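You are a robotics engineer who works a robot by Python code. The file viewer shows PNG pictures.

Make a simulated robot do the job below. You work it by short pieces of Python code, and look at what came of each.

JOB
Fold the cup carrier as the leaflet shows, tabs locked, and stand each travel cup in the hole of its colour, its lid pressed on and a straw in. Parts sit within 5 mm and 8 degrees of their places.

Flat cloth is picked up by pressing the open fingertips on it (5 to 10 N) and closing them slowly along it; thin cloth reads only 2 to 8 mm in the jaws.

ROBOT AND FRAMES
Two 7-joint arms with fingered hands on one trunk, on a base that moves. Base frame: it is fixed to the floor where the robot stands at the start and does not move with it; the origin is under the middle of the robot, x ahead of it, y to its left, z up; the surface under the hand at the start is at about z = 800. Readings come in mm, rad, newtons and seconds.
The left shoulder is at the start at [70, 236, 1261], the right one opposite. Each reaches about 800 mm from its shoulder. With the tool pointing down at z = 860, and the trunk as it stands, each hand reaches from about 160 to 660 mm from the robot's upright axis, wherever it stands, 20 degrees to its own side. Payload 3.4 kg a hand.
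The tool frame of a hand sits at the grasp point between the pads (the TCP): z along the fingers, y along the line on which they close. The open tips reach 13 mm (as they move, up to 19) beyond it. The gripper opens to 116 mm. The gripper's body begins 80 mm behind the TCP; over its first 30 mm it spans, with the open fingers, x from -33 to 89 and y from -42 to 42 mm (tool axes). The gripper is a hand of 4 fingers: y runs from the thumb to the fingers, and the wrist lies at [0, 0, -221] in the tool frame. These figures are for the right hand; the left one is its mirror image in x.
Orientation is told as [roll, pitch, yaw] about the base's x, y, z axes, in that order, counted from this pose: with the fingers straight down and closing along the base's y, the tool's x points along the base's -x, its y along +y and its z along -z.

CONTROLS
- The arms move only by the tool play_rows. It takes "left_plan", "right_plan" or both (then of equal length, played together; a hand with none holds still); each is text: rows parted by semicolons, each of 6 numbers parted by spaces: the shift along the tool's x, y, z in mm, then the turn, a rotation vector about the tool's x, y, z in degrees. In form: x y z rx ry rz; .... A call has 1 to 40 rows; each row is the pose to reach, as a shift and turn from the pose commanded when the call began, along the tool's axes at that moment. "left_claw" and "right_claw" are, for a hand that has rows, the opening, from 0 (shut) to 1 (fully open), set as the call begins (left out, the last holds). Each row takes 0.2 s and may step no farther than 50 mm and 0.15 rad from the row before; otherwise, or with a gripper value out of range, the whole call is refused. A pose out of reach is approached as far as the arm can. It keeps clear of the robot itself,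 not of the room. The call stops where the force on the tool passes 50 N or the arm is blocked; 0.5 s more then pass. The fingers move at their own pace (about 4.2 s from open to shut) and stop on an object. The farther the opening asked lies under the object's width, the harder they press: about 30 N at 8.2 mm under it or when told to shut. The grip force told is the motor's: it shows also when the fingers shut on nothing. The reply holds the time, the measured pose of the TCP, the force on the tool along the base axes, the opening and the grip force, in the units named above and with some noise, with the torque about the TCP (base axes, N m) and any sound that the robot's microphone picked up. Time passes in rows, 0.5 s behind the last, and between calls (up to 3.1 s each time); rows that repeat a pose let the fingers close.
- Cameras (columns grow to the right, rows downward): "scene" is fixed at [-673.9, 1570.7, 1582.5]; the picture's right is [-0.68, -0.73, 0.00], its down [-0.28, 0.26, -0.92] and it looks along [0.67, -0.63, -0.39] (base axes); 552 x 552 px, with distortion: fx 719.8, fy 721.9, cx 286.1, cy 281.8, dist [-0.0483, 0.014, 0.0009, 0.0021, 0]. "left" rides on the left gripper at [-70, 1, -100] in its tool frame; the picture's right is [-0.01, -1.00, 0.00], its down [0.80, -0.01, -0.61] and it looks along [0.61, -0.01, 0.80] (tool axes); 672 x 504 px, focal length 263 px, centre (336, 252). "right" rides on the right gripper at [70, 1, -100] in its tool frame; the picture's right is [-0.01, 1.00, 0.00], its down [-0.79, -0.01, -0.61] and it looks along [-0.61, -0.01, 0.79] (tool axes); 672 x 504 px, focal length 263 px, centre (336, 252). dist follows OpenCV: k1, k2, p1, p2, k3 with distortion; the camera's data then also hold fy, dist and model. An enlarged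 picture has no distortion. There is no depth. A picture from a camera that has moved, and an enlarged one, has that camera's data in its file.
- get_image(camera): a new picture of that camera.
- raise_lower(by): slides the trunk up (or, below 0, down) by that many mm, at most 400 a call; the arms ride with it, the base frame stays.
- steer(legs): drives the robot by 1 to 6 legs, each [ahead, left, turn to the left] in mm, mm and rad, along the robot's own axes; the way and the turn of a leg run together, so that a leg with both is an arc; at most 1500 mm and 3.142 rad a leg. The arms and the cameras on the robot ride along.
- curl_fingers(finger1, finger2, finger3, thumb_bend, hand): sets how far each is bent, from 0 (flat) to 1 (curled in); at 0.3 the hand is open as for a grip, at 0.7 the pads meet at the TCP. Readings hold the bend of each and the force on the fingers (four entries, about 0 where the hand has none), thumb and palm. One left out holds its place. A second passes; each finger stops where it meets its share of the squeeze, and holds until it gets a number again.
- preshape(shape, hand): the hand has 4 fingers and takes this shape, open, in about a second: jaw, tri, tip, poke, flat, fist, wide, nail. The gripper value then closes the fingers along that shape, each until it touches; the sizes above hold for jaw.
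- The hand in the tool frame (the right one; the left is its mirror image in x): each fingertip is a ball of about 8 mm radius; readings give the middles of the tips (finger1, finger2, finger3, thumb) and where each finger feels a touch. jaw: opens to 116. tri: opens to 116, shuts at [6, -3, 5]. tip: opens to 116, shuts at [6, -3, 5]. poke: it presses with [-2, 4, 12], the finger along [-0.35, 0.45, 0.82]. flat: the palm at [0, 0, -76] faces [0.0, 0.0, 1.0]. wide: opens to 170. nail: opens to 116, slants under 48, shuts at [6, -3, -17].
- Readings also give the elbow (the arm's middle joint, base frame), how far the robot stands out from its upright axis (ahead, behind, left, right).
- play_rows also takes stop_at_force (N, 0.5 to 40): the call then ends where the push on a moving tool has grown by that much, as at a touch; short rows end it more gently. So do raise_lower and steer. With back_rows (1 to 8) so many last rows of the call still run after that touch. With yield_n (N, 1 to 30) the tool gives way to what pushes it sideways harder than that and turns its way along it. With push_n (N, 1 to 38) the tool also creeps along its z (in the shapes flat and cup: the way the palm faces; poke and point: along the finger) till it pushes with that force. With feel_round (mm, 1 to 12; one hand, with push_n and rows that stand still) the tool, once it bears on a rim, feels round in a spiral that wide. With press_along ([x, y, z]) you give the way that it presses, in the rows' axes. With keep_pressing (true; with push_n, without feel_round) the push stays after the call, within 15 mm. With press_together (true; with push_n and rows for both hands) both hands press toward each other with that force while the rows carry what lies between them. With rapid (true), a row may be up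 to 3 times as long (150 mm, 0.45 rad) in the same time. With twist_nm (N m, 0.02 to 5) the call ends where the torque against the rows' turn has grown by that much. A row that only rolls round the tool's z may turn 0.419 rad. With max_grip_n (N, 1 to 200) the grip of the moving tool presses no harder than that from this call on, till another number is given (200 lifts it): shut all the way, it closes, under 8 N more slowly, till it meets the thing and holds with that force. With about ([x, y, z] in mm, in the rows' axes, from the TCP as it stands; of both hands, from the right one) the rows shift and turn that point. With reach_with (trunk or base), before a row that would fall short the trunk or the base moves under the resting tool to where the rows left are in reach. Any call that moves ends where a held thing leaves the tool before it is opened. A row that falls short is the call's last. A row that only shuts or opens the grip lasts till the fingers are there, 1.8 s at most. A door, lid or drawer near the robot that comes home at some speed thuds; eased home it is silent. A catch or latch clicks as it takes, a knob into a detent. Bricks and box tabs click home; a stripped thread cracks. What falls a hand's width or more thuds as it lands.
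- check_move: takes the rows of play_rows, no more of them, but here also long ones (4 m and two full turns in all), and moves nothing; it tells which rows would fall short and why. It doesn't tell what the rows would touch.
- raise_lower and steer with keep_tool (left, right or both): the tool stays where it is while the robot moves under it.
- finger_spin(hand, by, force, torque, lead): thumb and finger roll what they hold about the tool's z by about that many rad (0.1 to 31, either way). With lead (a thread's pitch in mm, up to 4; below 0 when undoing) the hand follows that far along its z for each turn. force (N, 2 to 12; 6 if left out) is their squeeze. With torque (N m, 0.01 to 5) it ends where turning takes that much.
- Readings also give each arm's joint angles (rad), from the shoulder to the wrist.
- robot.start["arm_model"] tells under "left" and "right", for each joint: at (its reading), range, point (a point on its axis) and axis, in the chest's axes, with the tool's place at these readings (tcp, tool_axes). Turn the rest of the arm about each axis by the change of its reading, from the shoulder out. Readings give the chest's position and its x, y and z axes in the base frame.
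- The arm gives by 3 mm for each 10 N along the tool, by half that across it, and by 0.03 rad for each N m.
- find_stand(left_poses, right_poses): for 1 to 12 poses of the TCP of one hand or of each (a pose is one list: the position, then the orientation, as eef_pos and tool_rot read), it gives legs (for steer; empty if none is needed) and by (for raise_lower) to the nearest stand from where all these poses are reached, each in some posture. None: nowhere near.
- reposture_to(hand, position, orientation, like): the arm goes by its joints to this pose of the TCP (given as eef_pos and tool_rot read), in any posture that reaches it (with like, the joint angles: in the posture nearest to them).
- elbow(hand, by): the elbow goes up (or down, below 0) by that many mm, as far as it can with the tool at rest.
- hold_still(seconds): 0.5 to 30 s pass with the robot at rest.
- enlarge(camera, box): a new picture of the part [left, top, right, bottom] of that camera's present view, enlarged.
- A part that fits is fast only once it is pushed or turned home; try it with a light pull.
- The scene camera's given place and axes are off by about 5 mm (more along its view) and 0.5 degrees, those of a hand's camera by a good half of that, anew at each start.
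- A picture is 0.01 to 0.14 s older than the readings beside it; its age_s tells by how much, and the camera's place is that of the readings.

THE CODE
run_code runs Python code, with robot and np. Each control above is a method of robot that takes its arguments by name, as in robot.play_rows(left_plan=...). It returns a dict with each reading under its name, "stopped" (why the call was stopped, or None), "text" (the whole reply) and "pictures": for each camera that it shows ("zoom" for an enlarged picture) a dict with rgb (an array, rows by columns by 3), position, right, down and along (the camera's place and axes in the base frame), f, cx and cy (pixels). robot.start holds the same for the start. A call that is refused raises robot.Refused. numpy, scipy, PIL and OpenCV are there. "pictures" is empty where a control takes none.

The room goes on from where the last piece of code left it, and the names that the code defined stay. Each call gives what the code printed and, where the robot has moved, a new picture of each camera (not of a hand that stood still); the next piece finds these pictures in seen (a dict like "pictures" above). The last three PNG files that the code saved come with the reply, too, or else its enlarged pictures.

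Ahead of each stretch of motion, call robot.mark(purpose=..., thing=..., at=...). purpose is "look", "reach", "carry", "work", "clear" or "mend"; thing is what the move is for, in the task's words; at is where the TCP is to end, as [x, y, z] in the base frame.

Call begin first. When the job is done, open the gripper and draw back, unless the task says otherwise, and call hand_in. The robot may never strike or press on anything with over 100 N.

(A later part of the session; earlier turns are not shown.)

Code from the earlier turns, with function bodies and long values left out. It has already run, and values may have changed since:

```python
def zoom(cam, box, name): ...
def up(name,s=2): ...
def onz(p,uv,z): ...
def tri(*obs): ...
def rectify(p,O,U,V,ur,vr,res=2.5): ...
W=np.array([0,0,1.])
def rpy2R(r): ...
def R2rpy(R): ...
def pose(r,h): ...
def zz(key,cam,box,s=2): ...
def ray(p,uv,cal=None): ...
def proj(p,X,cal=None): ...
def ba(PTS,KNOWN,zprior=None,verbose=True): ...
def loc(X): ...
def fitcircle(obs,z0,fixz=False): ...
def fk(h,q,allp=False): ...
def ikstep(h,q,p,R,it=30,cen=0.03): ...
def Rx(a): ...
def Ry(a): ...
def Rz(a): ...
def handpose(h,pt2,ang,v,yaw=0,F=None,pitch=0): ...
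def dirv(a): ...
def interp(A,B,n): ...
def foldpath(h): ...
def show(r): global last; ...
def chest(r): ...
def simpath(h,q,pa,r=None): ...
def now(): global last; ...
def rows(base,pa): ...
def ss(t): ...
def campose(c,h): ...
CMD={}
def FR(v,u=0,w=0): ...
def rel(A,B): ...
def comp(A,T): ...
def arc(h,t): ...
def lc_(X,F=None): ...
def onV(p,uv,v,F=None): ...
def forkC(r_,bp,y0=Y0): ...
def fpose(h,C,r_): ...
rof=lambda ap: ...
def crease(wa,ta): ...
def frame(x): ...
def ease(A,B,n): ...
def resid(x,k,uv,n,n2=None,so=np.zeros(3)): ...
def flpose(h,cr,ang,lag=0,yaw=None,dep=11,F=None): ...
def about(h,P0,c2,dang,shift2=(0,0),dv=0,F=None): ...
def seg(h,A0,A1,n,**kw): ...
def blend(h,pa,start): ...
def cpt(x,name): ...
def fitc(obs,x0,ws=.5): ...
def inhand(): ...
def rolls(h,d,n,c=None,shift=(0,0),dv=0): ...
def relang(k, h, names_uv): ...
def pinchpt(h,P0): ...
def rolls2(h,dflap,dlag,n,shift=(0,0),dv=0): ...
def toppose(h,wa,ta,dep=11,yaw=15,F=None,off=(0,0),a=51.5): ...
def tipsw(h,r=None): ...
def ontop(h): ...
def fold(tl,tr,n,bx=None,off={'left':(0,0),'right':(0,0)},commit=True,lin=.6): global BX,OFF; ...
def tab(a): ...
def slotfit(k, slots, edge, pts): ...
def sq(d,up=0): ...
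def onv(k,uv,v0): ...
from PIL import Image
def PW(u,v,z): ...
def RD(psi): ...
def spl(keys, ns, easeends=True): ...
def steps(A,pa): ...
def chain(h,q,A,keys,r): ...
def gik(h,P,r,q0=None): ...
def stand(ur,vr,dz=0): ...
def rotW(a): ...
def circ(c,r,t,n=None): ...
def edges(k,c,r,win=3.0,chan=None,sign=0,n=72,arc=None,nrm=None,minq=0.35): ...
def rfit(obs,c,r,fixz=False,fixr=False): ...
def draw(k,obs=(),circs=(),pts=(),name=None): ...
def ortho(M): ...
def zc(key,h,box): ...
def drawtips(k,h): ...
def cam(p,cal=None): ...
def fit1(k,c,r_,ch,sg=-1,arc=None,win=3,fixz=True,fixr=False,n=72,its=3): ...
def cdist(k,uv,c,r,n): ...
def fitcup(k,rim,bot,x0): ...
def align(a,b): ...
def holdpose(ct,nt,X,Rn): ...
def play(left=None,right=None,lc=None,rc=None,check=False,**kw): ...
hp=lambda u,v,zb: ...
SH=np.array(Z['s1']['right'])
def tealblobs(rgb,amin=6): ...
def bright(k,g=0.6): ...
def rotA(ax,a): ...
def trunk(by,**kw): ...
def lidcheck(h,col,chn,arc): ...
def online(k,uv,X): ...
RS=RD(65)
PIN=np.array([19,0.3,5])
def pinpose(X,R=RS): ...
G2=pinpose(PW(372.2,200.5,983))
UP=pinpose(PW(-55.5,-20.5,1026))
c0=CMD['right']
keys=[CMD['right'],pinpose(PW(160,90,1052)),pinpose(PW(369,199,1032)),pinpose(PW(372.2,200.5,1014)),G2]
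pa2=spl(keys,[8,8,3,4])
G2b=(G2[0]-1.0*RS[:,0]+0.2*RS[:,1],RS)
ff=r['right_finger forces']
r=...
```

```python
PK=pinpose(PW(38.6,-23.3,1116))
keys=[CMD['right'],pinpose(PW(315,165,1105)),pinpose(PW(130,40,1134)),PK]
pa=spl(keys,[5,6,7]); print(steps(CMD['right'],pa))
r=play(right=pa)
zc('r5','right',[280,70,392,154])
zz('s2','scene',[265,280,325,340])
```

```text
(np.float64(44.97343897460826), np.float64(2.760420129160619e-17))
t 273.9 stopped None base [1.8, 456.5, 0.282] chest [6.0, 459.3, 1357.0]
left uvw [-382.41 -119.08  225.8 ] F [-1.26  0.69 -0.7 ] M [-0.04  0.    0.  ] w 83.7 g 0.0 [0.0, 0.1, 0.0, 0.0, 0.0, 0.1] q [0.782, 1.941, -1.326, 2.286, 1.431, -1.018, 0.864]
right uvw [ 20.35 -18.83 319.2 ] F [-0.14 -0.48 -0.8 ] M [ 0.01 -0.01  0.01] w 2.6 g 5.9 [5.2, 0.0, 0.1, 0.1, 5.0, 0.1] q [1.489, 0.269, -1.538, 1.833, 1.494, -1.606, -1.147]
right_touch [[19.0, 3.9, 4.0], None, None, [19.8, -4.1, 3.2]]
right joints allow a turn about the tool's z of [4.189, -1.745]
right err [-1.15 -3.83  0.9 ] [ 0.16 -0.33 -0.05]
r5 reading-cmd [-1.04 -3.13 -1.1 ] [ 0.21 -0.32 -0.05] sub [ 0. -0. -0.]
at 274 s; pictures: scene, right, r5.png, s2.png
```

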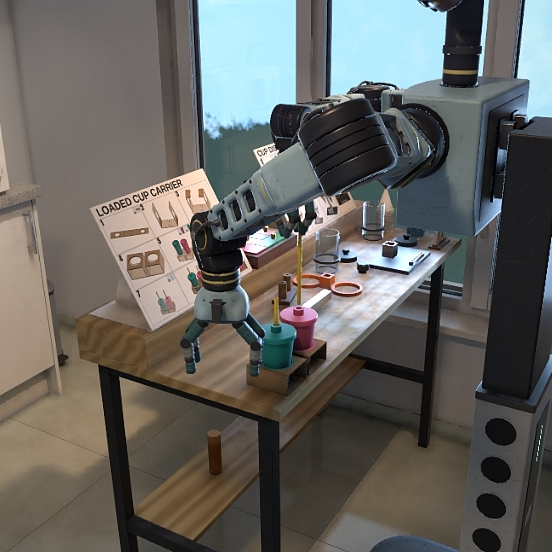

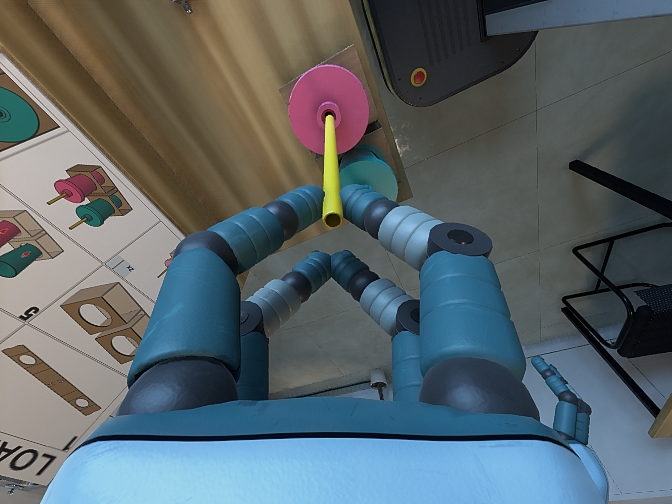

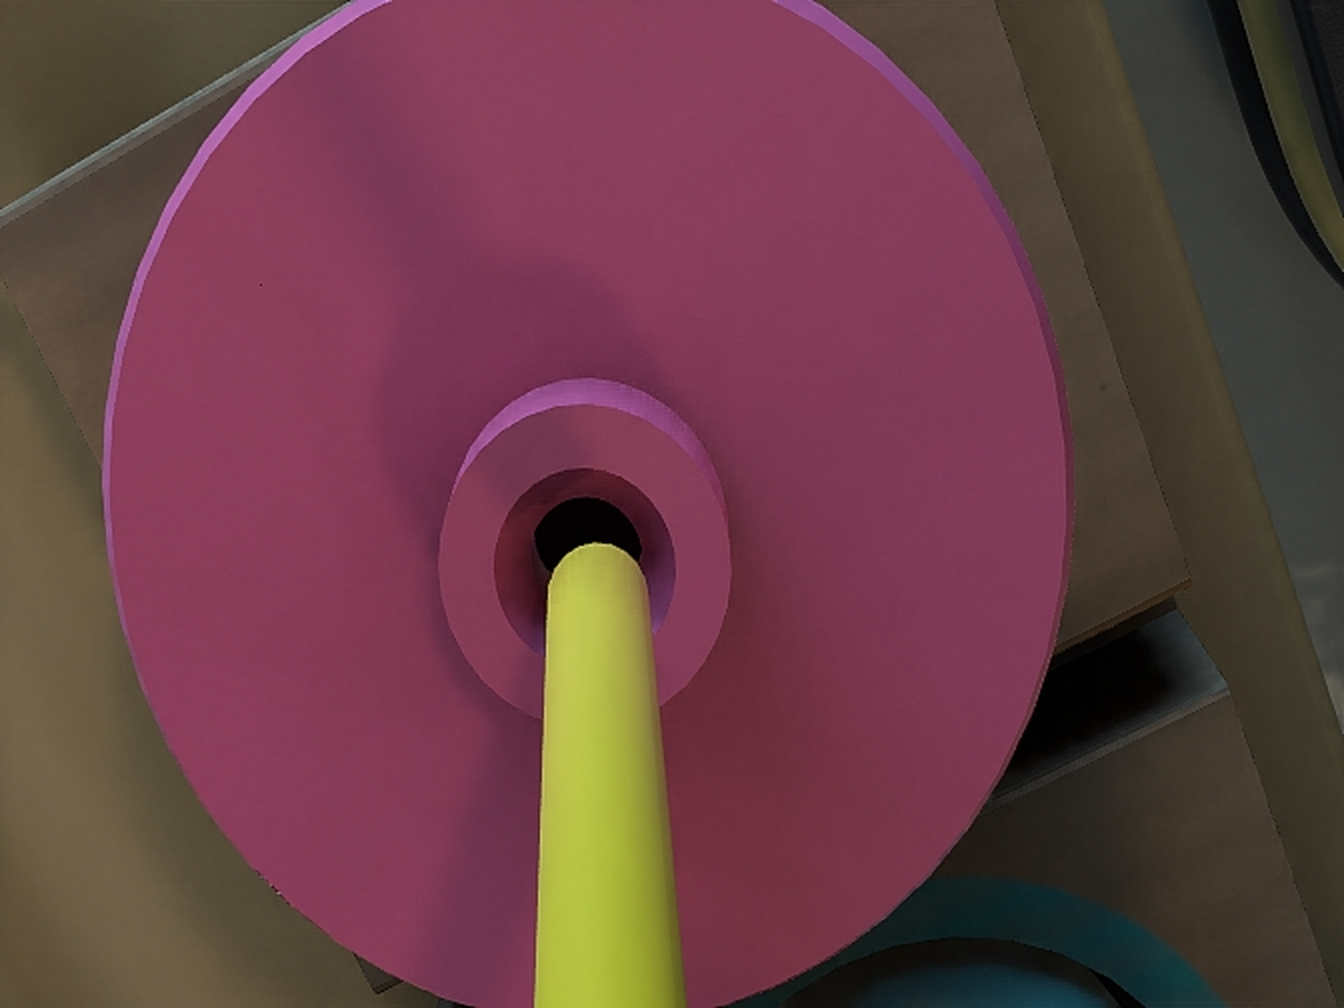

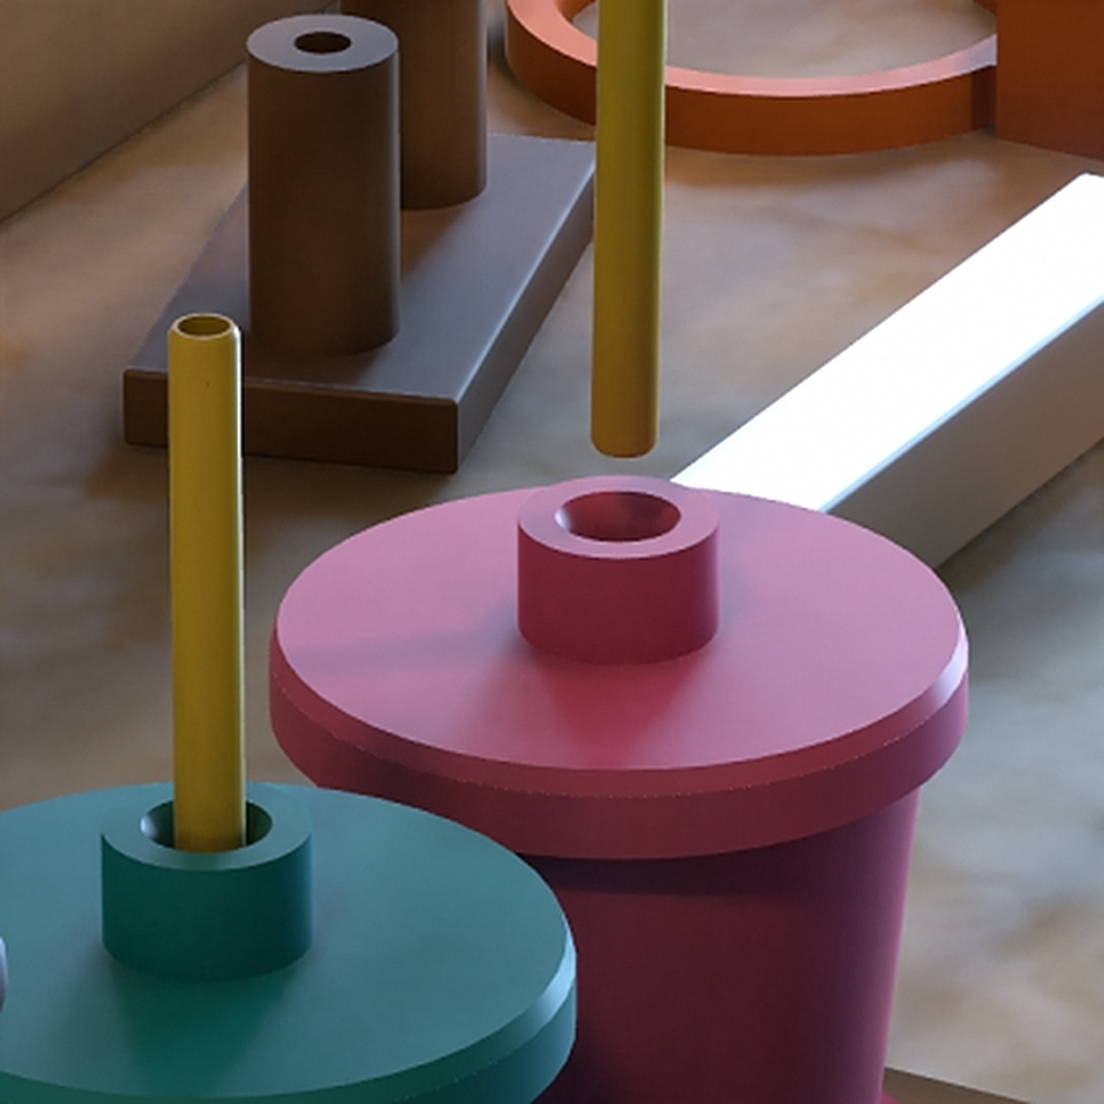

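```python
sp=onz('r5',(585,567),936); st=onz('r5',(598,598),944); d=sp-st; d[2]=0
print(loc(sp),loc(st),loc(sp)-loc(st),d@SH)
assert np.linalg.norm(d)<3
pin0=PW(38.6,-23.3,1116)
A1=pinpose(pin0+d-5*W)
off=st-pin0; off[2]=0
X2=sp-0.22*off; X2[2]=974; A2=pinpose(X2); print(loc(X2))
robot.mark(purpose='work',thing='straw into the pink lid',at=[float(x) for x in A2[0]])
r=play(right=[A1]+interp(A1,A2,28),stop_at_force=3)
print(loc(CMD['right'][0]+RS@PIN)+[0,0,802.7])
zc('r6','right',[224,100,448,268])
zz('s2','scene',[240,270,340,400])
```

```text
[ 41.97 -18.72 133.3 ] [ 40.73 -19.47 141.3 ] [ 1.24  0.75 -8.  ] -0.02468615967114606
[ 41.5  -19.56 171.3 ]
t 280.6 stopped stopped in row 29 (right hand): the force on the tool changed by as much as was asked; the commanded pose now lies on the row's line, as far along as the tool got base [1.8, 456.5, 0.282] chest [5.4, 458.7, 1360.3]
left uvw [-382.36 -118.88  225.7 ] F [ 0.26 -0.18  0.3 ] M [0. 0. 0.] w 83.7 g 0.1 [0.0, 0.0, 0.0, 0.0, 0.1, 0.1] q [0.778, 1.934, -1.332, 2.281, 1.422, -1.012, 0.867]
right uvw [ 25.01 -14.37 180.1 ] F [ 0.16 -0.15  1.4 ] M [-0.02 -0.01  0.03] w 3.0 g 5.3 [5.8, 0.0, 0.0, 0.1, 5.7, 0.0] q [1.269, 0.239, -1.744, 1.682, 1.243, -1.372, -1.206]
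right_touch [[18.7, 4.2, 3.8], None, None, [19.7, -3.6, 3.6]]
right joints allow a turn about the tool's z of [4.887, -1.745]
stopped in row 29 (right hand) the force on the tool changed by as much as was asked; the commanded pose now lies on the row's line, as far along as the tool got
right err [ 0.61 -3.11  3.8 ] [ 0.16 -0.33 -0.05]
[ 41.45 -19.65 977.91]
r6 reading-cmd [-0.31 -3.15 -0.81] [ 0.07 -0.47 -0.03] sub [-0. -0. -0.]
at 281 s; pictures: scene, right, r6.png, s2.png
```

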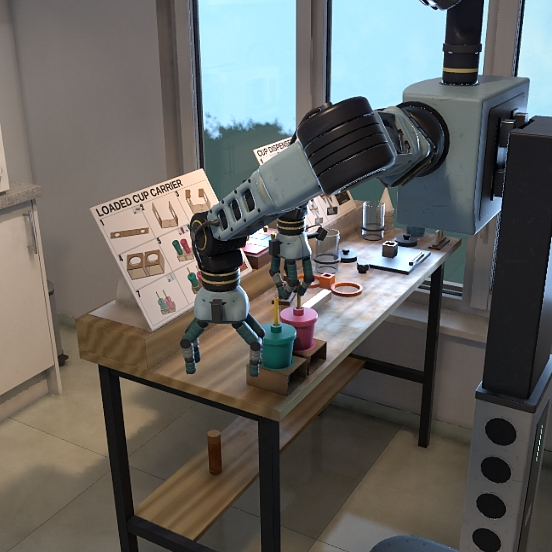

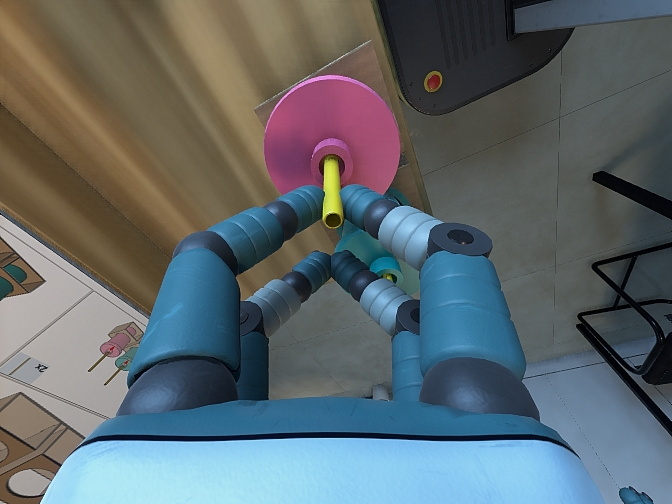

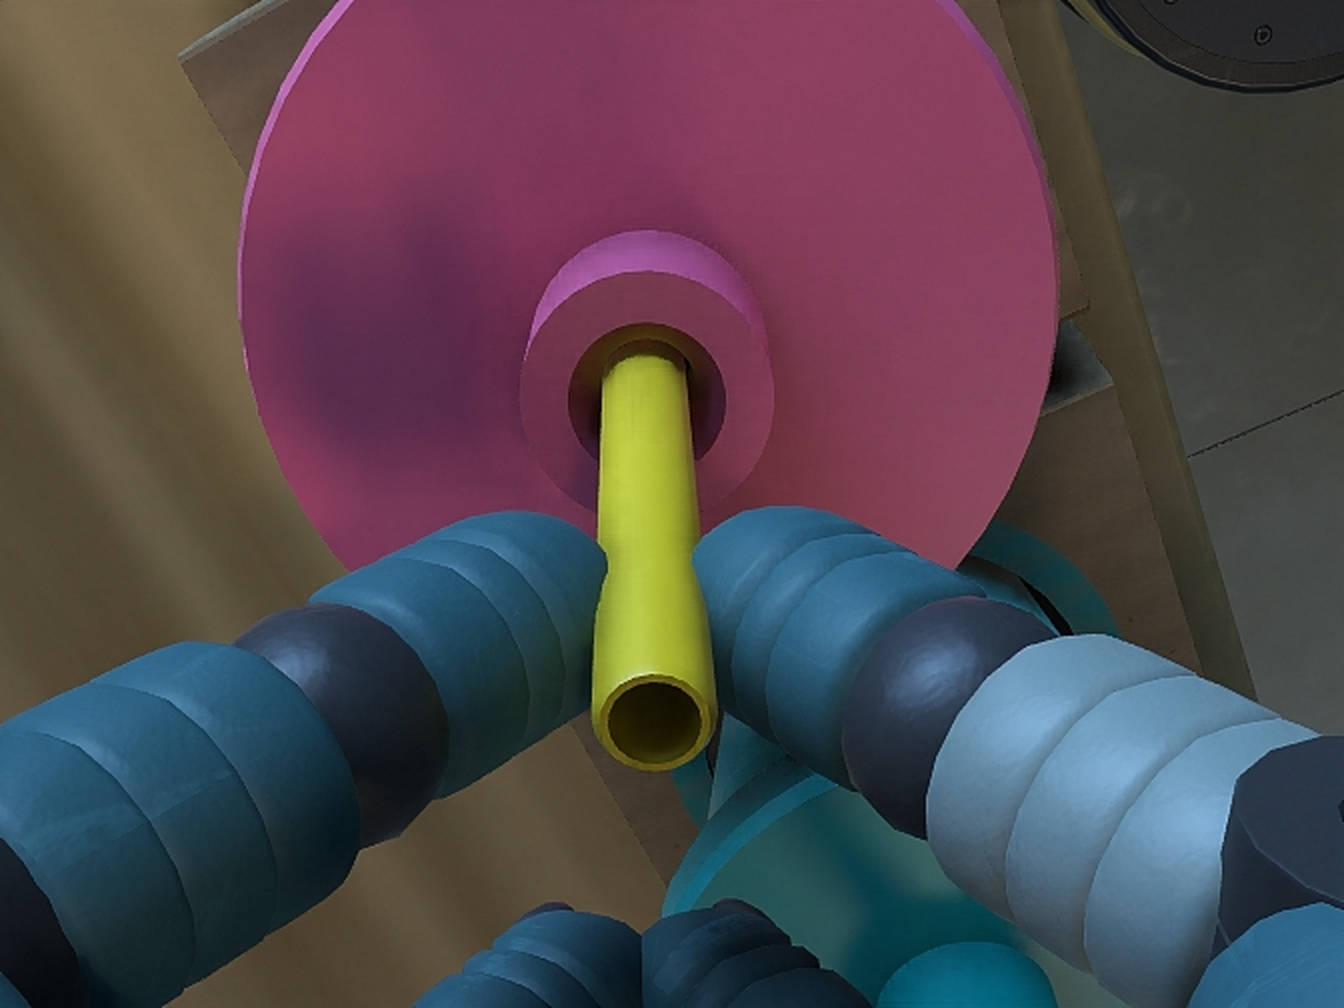

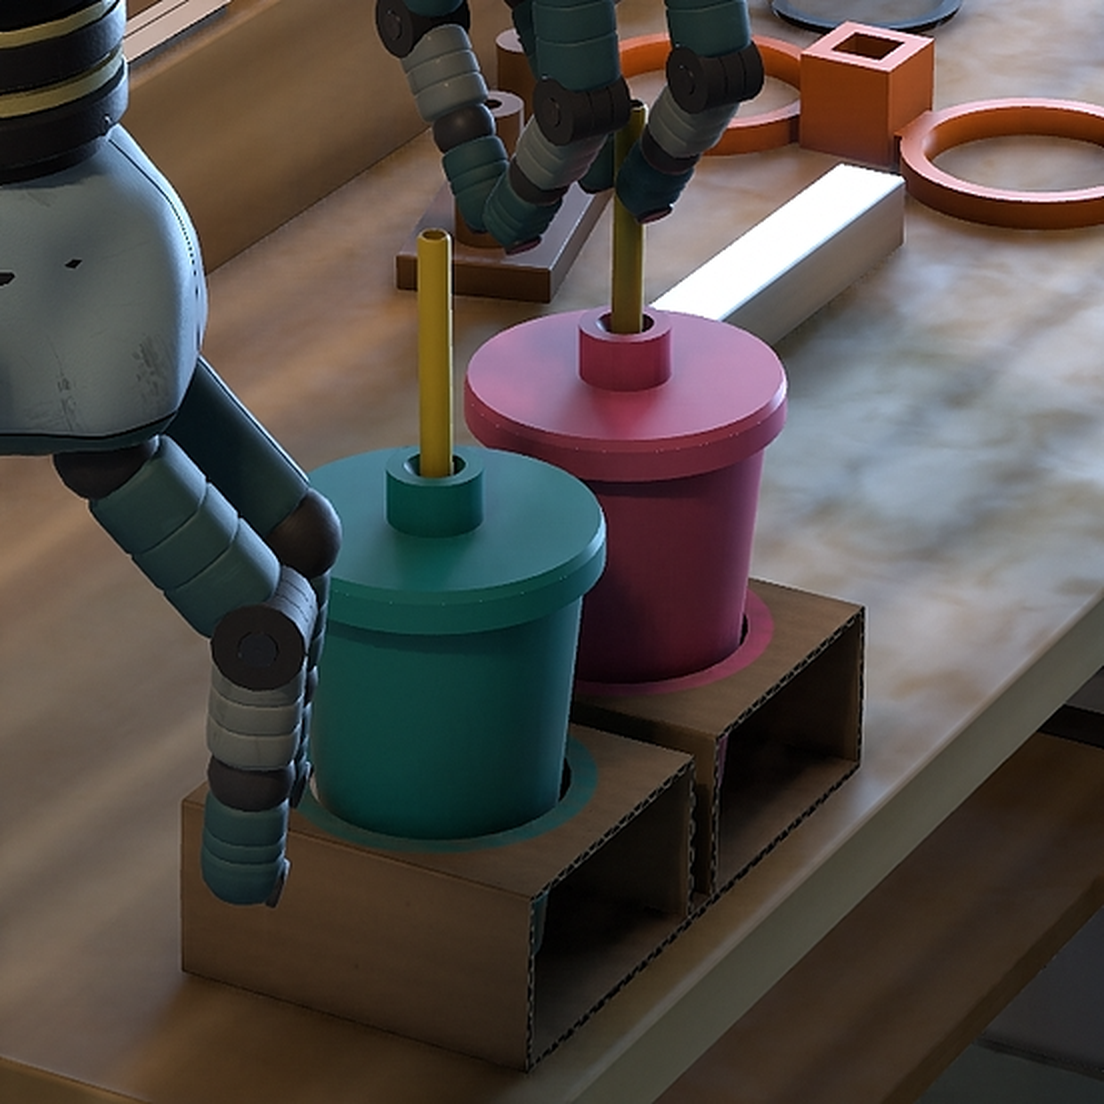

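```python
c0=CMD['right']; UP=(c0[0]+50*W,RS); END=(PW(190,-110,1090),RS)
pb=spl([UP,(PW(70,-38,1075),RS),END],[3,6]); print(steps(UP,pb))
Q,E=simpath('right',np.array(last['right_joint angles']),[UP]+pb); print(Q[-1],E.max())
robot.mark(purpose='clear',thing='straw',at=[float(x) for x in END[0]])
r=play(right=[c0]*4+ease(c0,UP,5),rc=20)
if r['stopped'] is None: r=play(right=pb,rc=84)
zz('f1','scene',[235,270,345,400])
g=robot.get_image(camera='right')['pictures']['right']; Image.fromarray(g['rgb']).resize((1344,1008),Image.BICUBIC).save('fullr.png')
g=robot.get_image(camera='left')['pictures']['left']; Image.fromarray(g['rgb']).resize((1344,1008),Image.BICUBIC).save('fulll.png')
```

```text
(np.float64(31.087085469585514), np.float64(0.0))
[ 1.24  0.98 -1.47  2.5   1.32 -1.61 -1.2 ] 2.125871462036836e-07
t 283.5 stopped None base [1.8, 456.5, 0.282] chest [5.3, 458.6, 1360.4]
left uvw [-382.32 -119.1   225.8 ] F [-0.6   0.07  0.  ] M [ 0.01 -0.02 -0.02] w 83.7 g 0.2 [0.0, 0.0, 0.0, 0.1, 0.0, 0.0] q [0.778, 1.934, -1.332, 2.281, 1.422, -1.012, 0.867]
right uvw [ 23.94 -14.47 230.7 ] F [0.03 0.1  0.3 ] M [-0.01  0.    0.01] w 20.7 g 0.1 [0.0, 0.0, 0.0, 0.0, 0.0, 0.0] q [1.339, 0.265, -1.669, 1.763, 1.314, -1.463, -1.183]
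right joints allow a turn about the tool's z of [4.538, -1.745]
right err [-0.41 -3.12  0.49] [ 0.21 -0.23 -0.05]
t 285.8 stopped None base [1.8, 456.5, 0.282] chest [6.0, 457.1, 1361.3]
left uvw [-382.17 -118.94  225.9 ] F [ 0.25  0.13 -0.5 ] M [-0.01  0.03  0.  ] w 83.7 g 0.1 [0.0, 0.0, 0.1, 0.0, 0.1, 0.0] q [0.778, 1.93, -1.332, 2.278, 1.424, -1.012, 0.866]
right uvw [ 188.38 -110.62  287.  ] F [0.28 0.23 0.1 ] M [-0.01 -0.03 -0.03] w 83.0 g 0.2 [0.0, 0.1, 0.0, 0.0, 0.0, 0.1] q [1.419, 0.974, -1.642, 2.513, 1.358, -1.525, -1.161]
right hand out of reach, approached as far as the arm can row 9 (row 9: joint 4 at its end (1 is at the shoulder); short by 4.0 mm and 0.0 rad)
right joints allow a turn about the tool's z of [4.189, -1.745]
right err [-1.62 -0.62 -0.3 ] [ 0.11 -0.18 -0.05]
at 286 s; pictures: scene, right, f1.png, fullr.png, fulll.png
```

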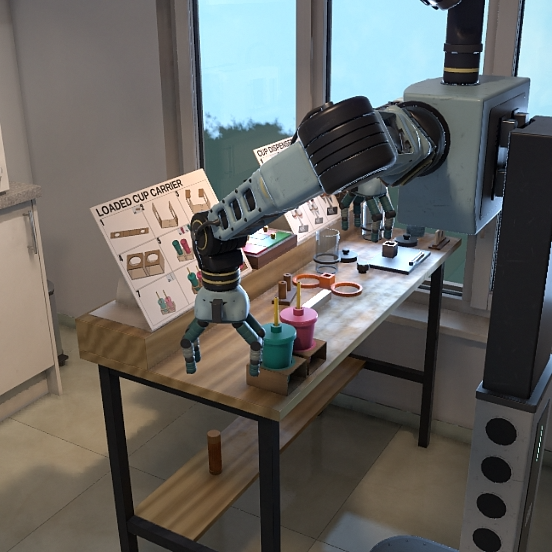

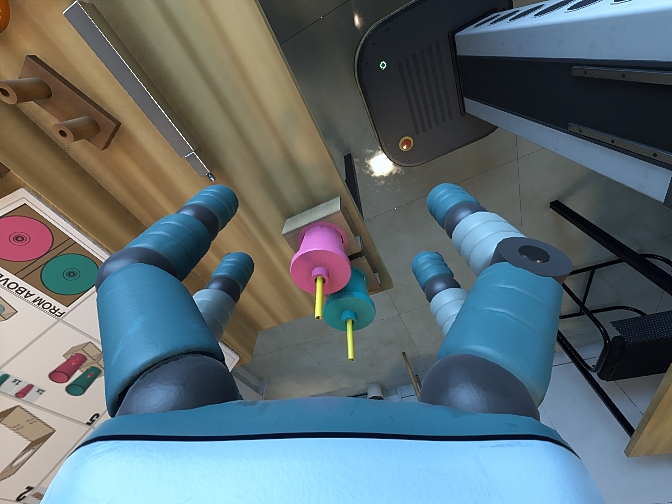

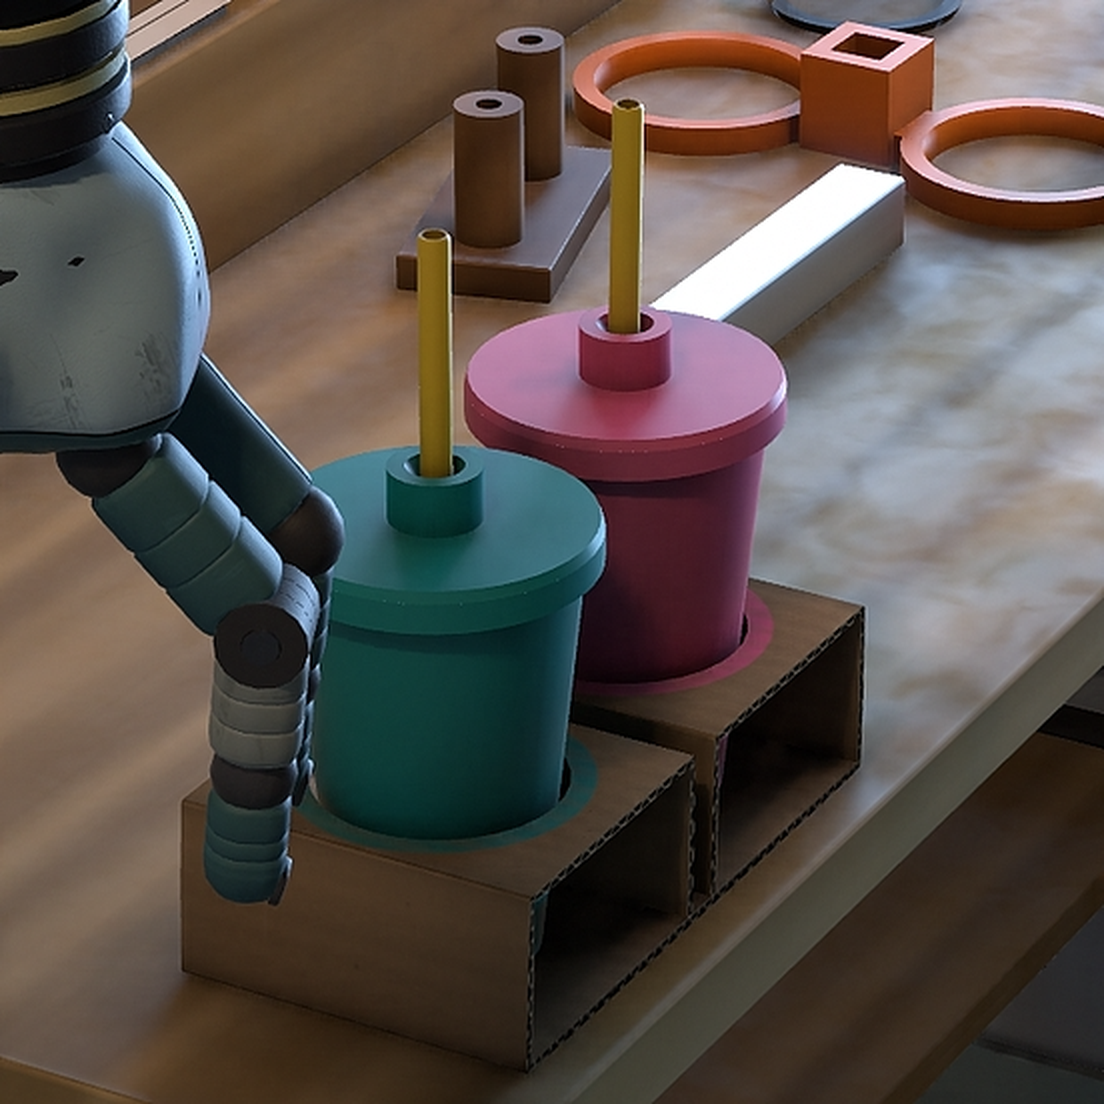

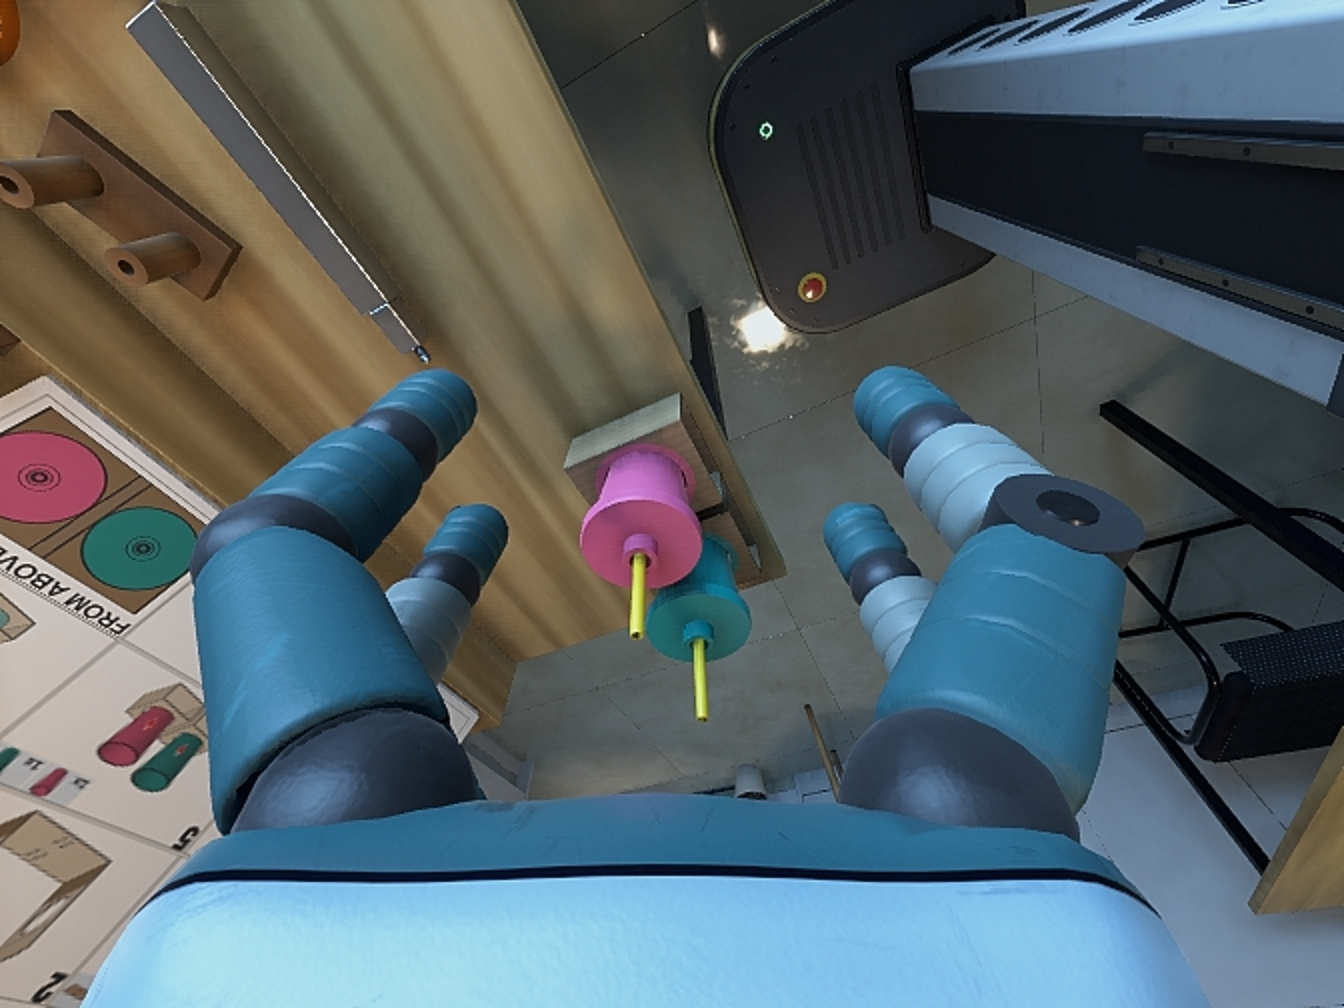

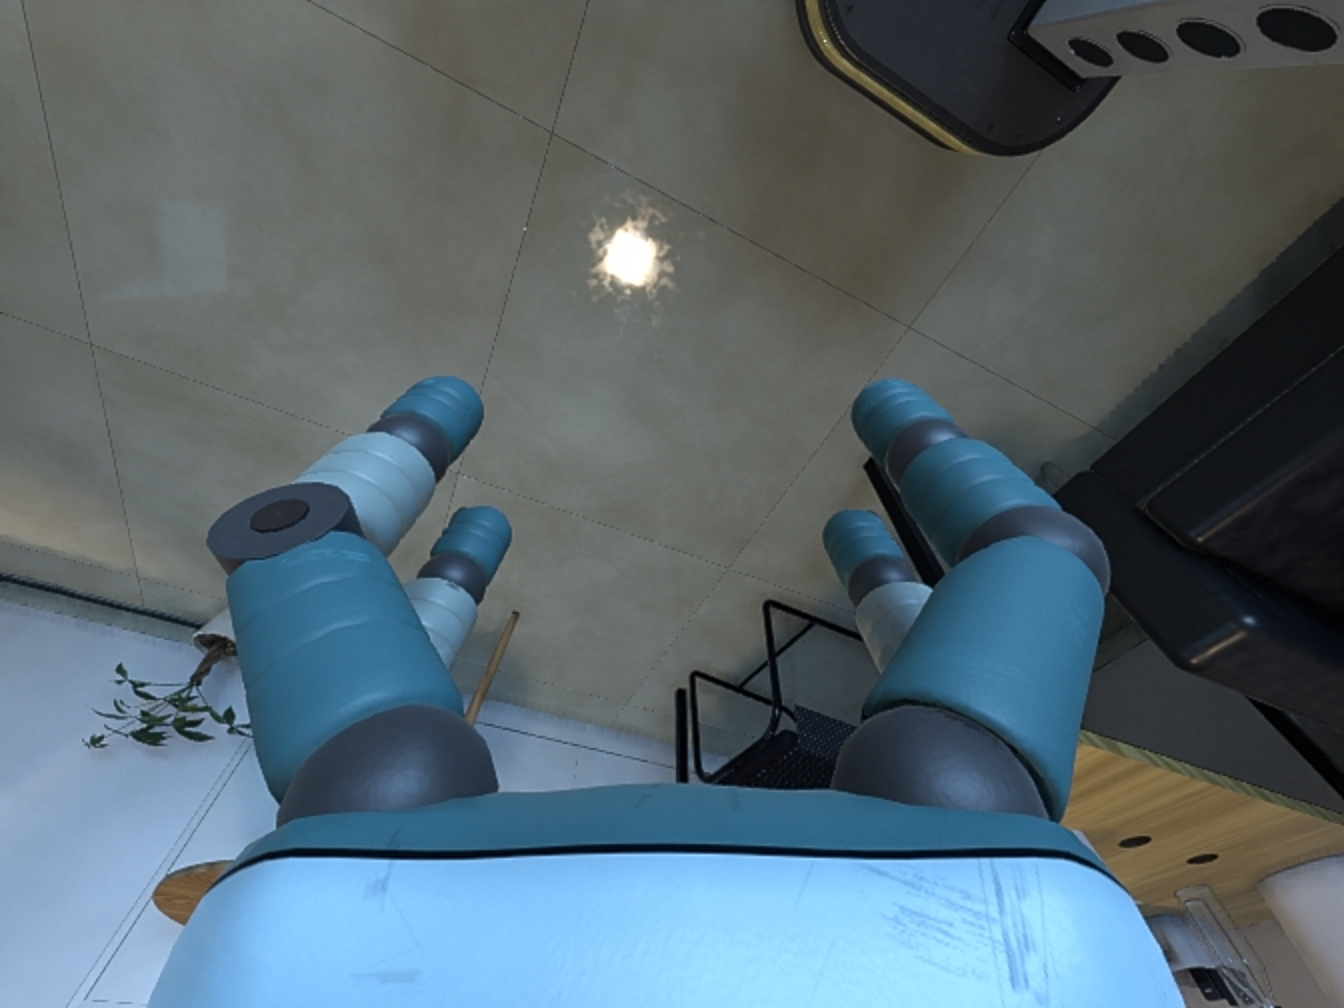

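```python
zz('f2','right',[230,190,470,370])
a=robot.start['pictures']['scene']['rgb']; b=robot.get_image(camera='scene')['pictures']['scene']['rgb']
im=np.vstack([a[150:490,60:480],b[150:490,60:480]]); Image.fromarray(im).resize((im.shape[1]*2,im.shape[0]*2),Image.BICUBIC).save('cmp.png')
zz('f3','scene',[85,165,255,335])
for n,t,s,c in (('teal',(434,235),(435,465),(-55,-22)),('pink',(628,104),(625,323),(41,-21.7))):
    T=online('f1',t,PW(*c,995)); S=online('f1',s,PW(*c,935)); print(n,loc(T),loc(S),loc(T)-loc(S))
```

```text
teal [-54.99 -22.02 193.93] [-55.15 -21.76 132.67] [ 0.16 -0.27 61.26]
pink [ 41.14 -21.95 193.82] [ 40.85 -21.43 133.02] [ 0.29 -0.52 60.8 ]
at 286 s; pictures: f2.png, cmp.png, f3.png
```

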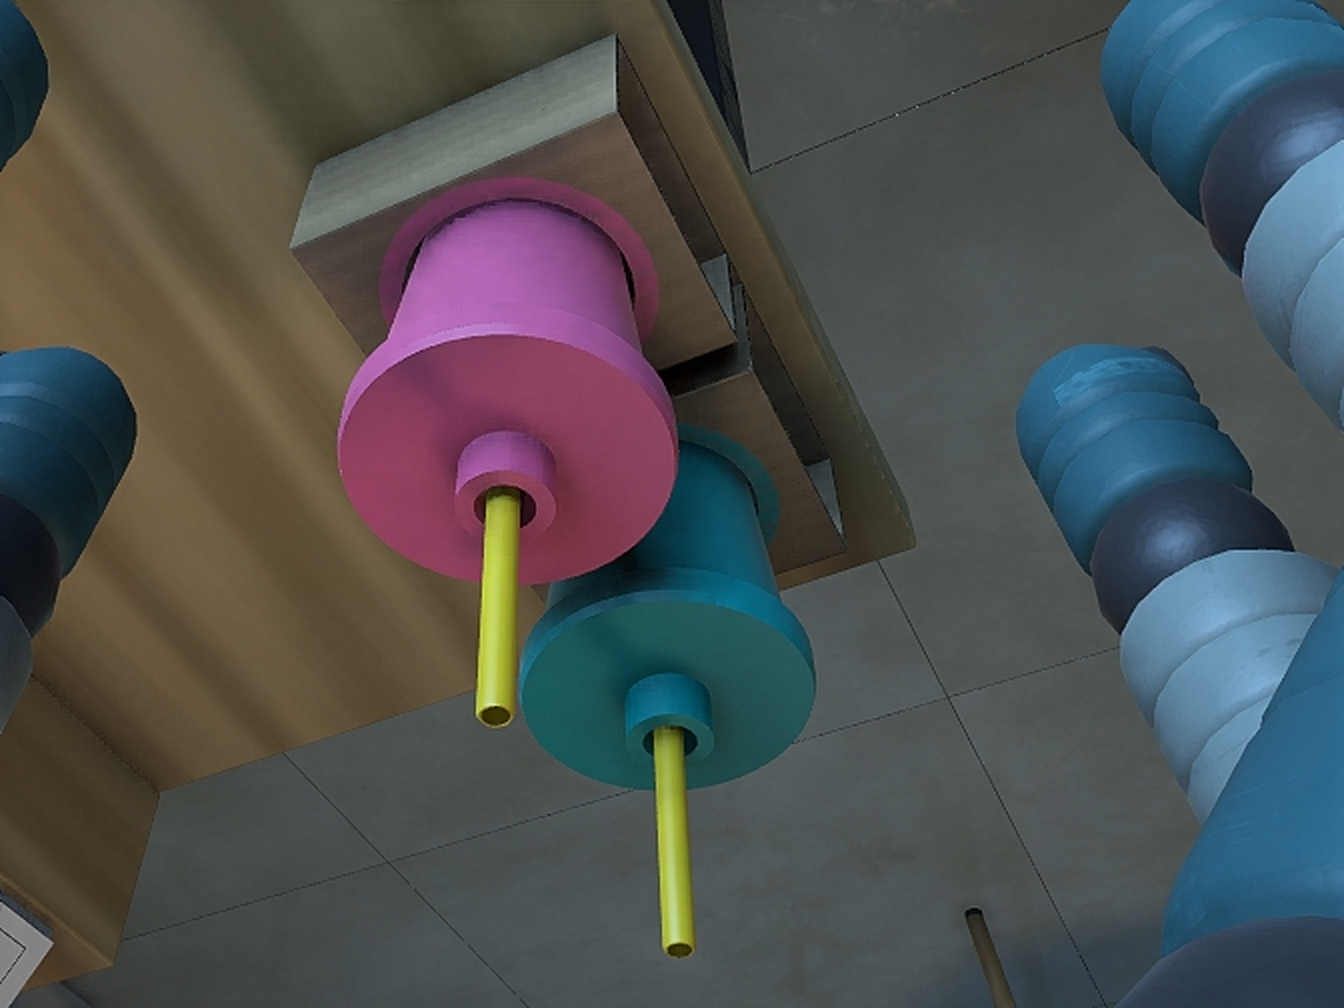

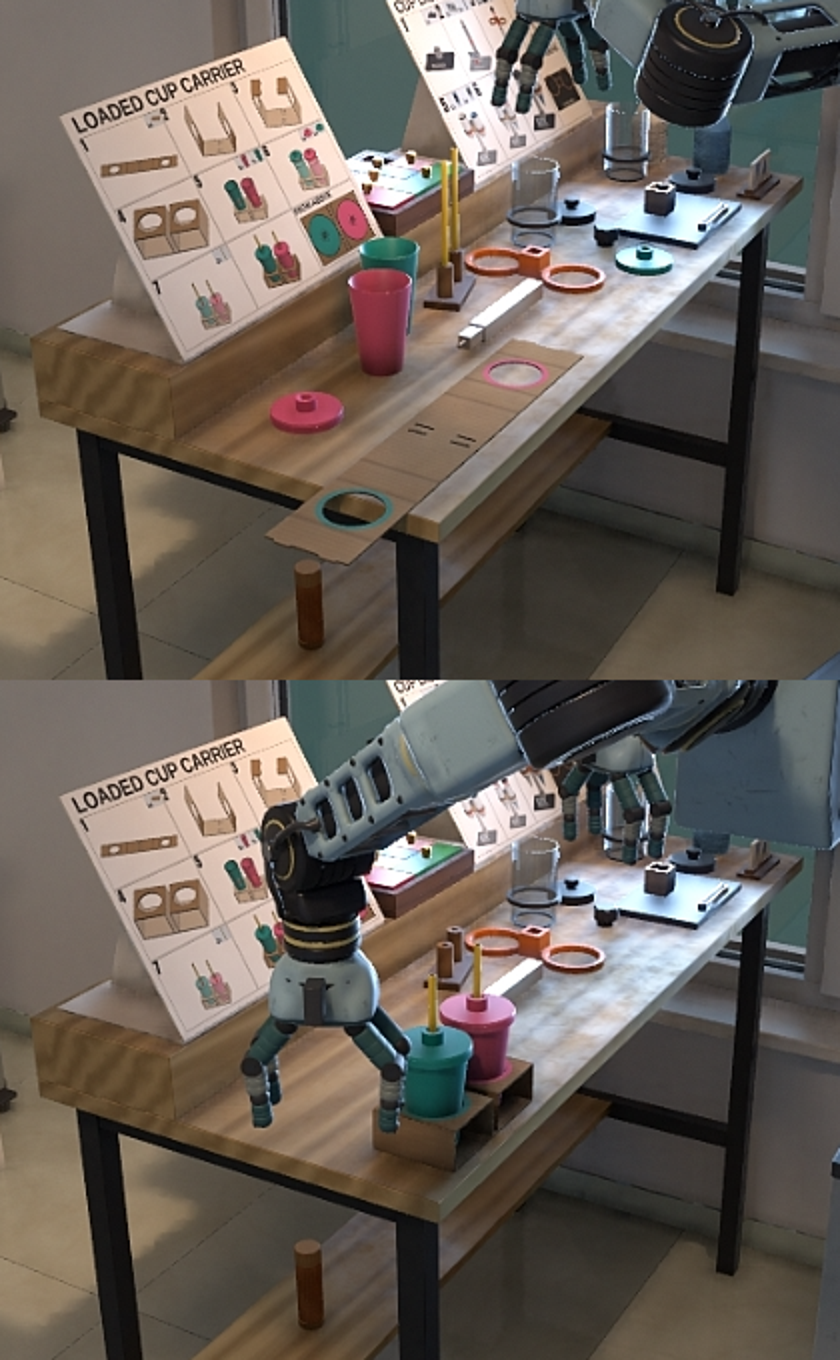

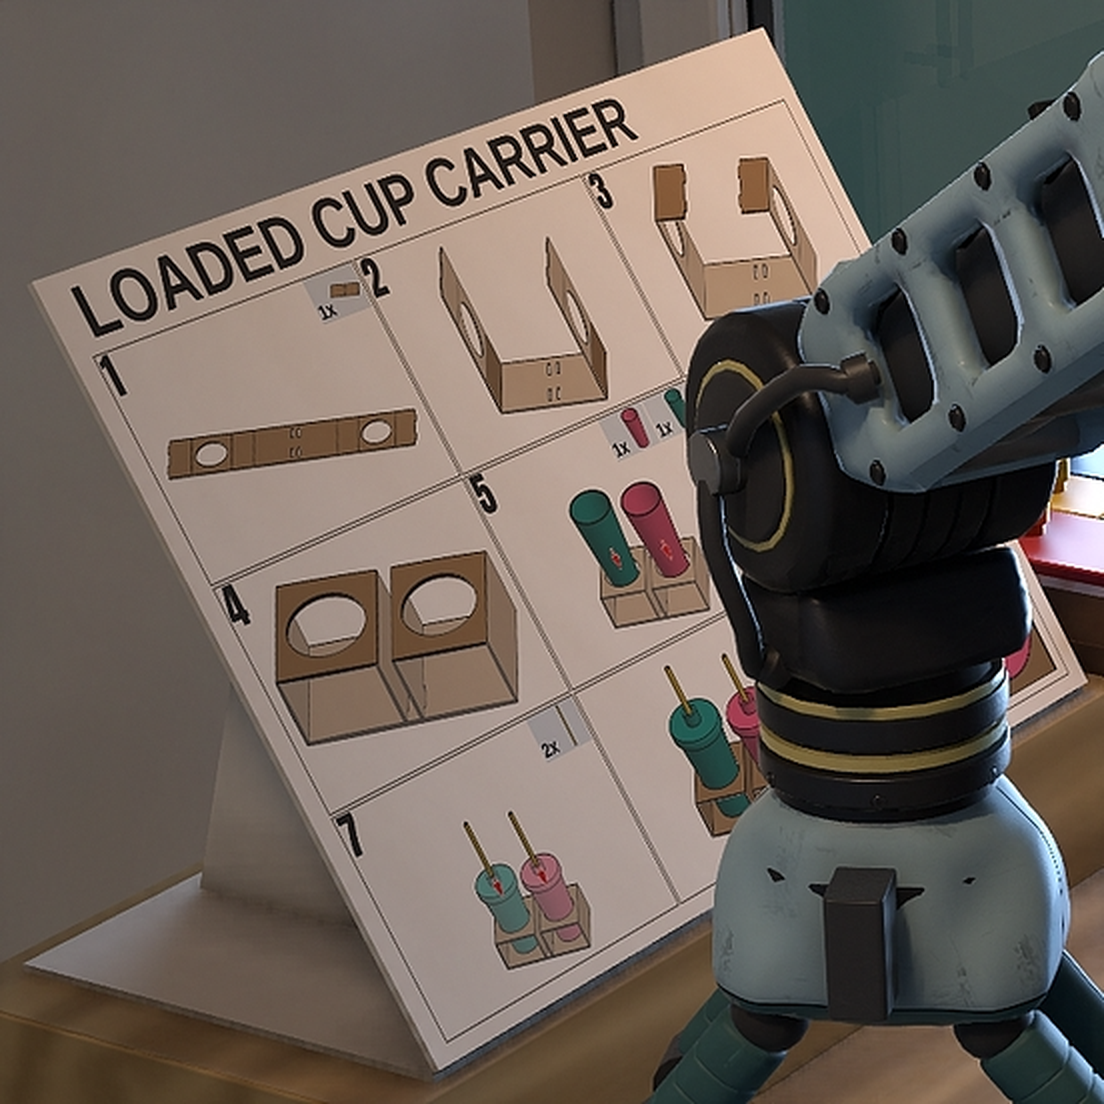

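Request:
hand_in()

```text
Handed in.
```

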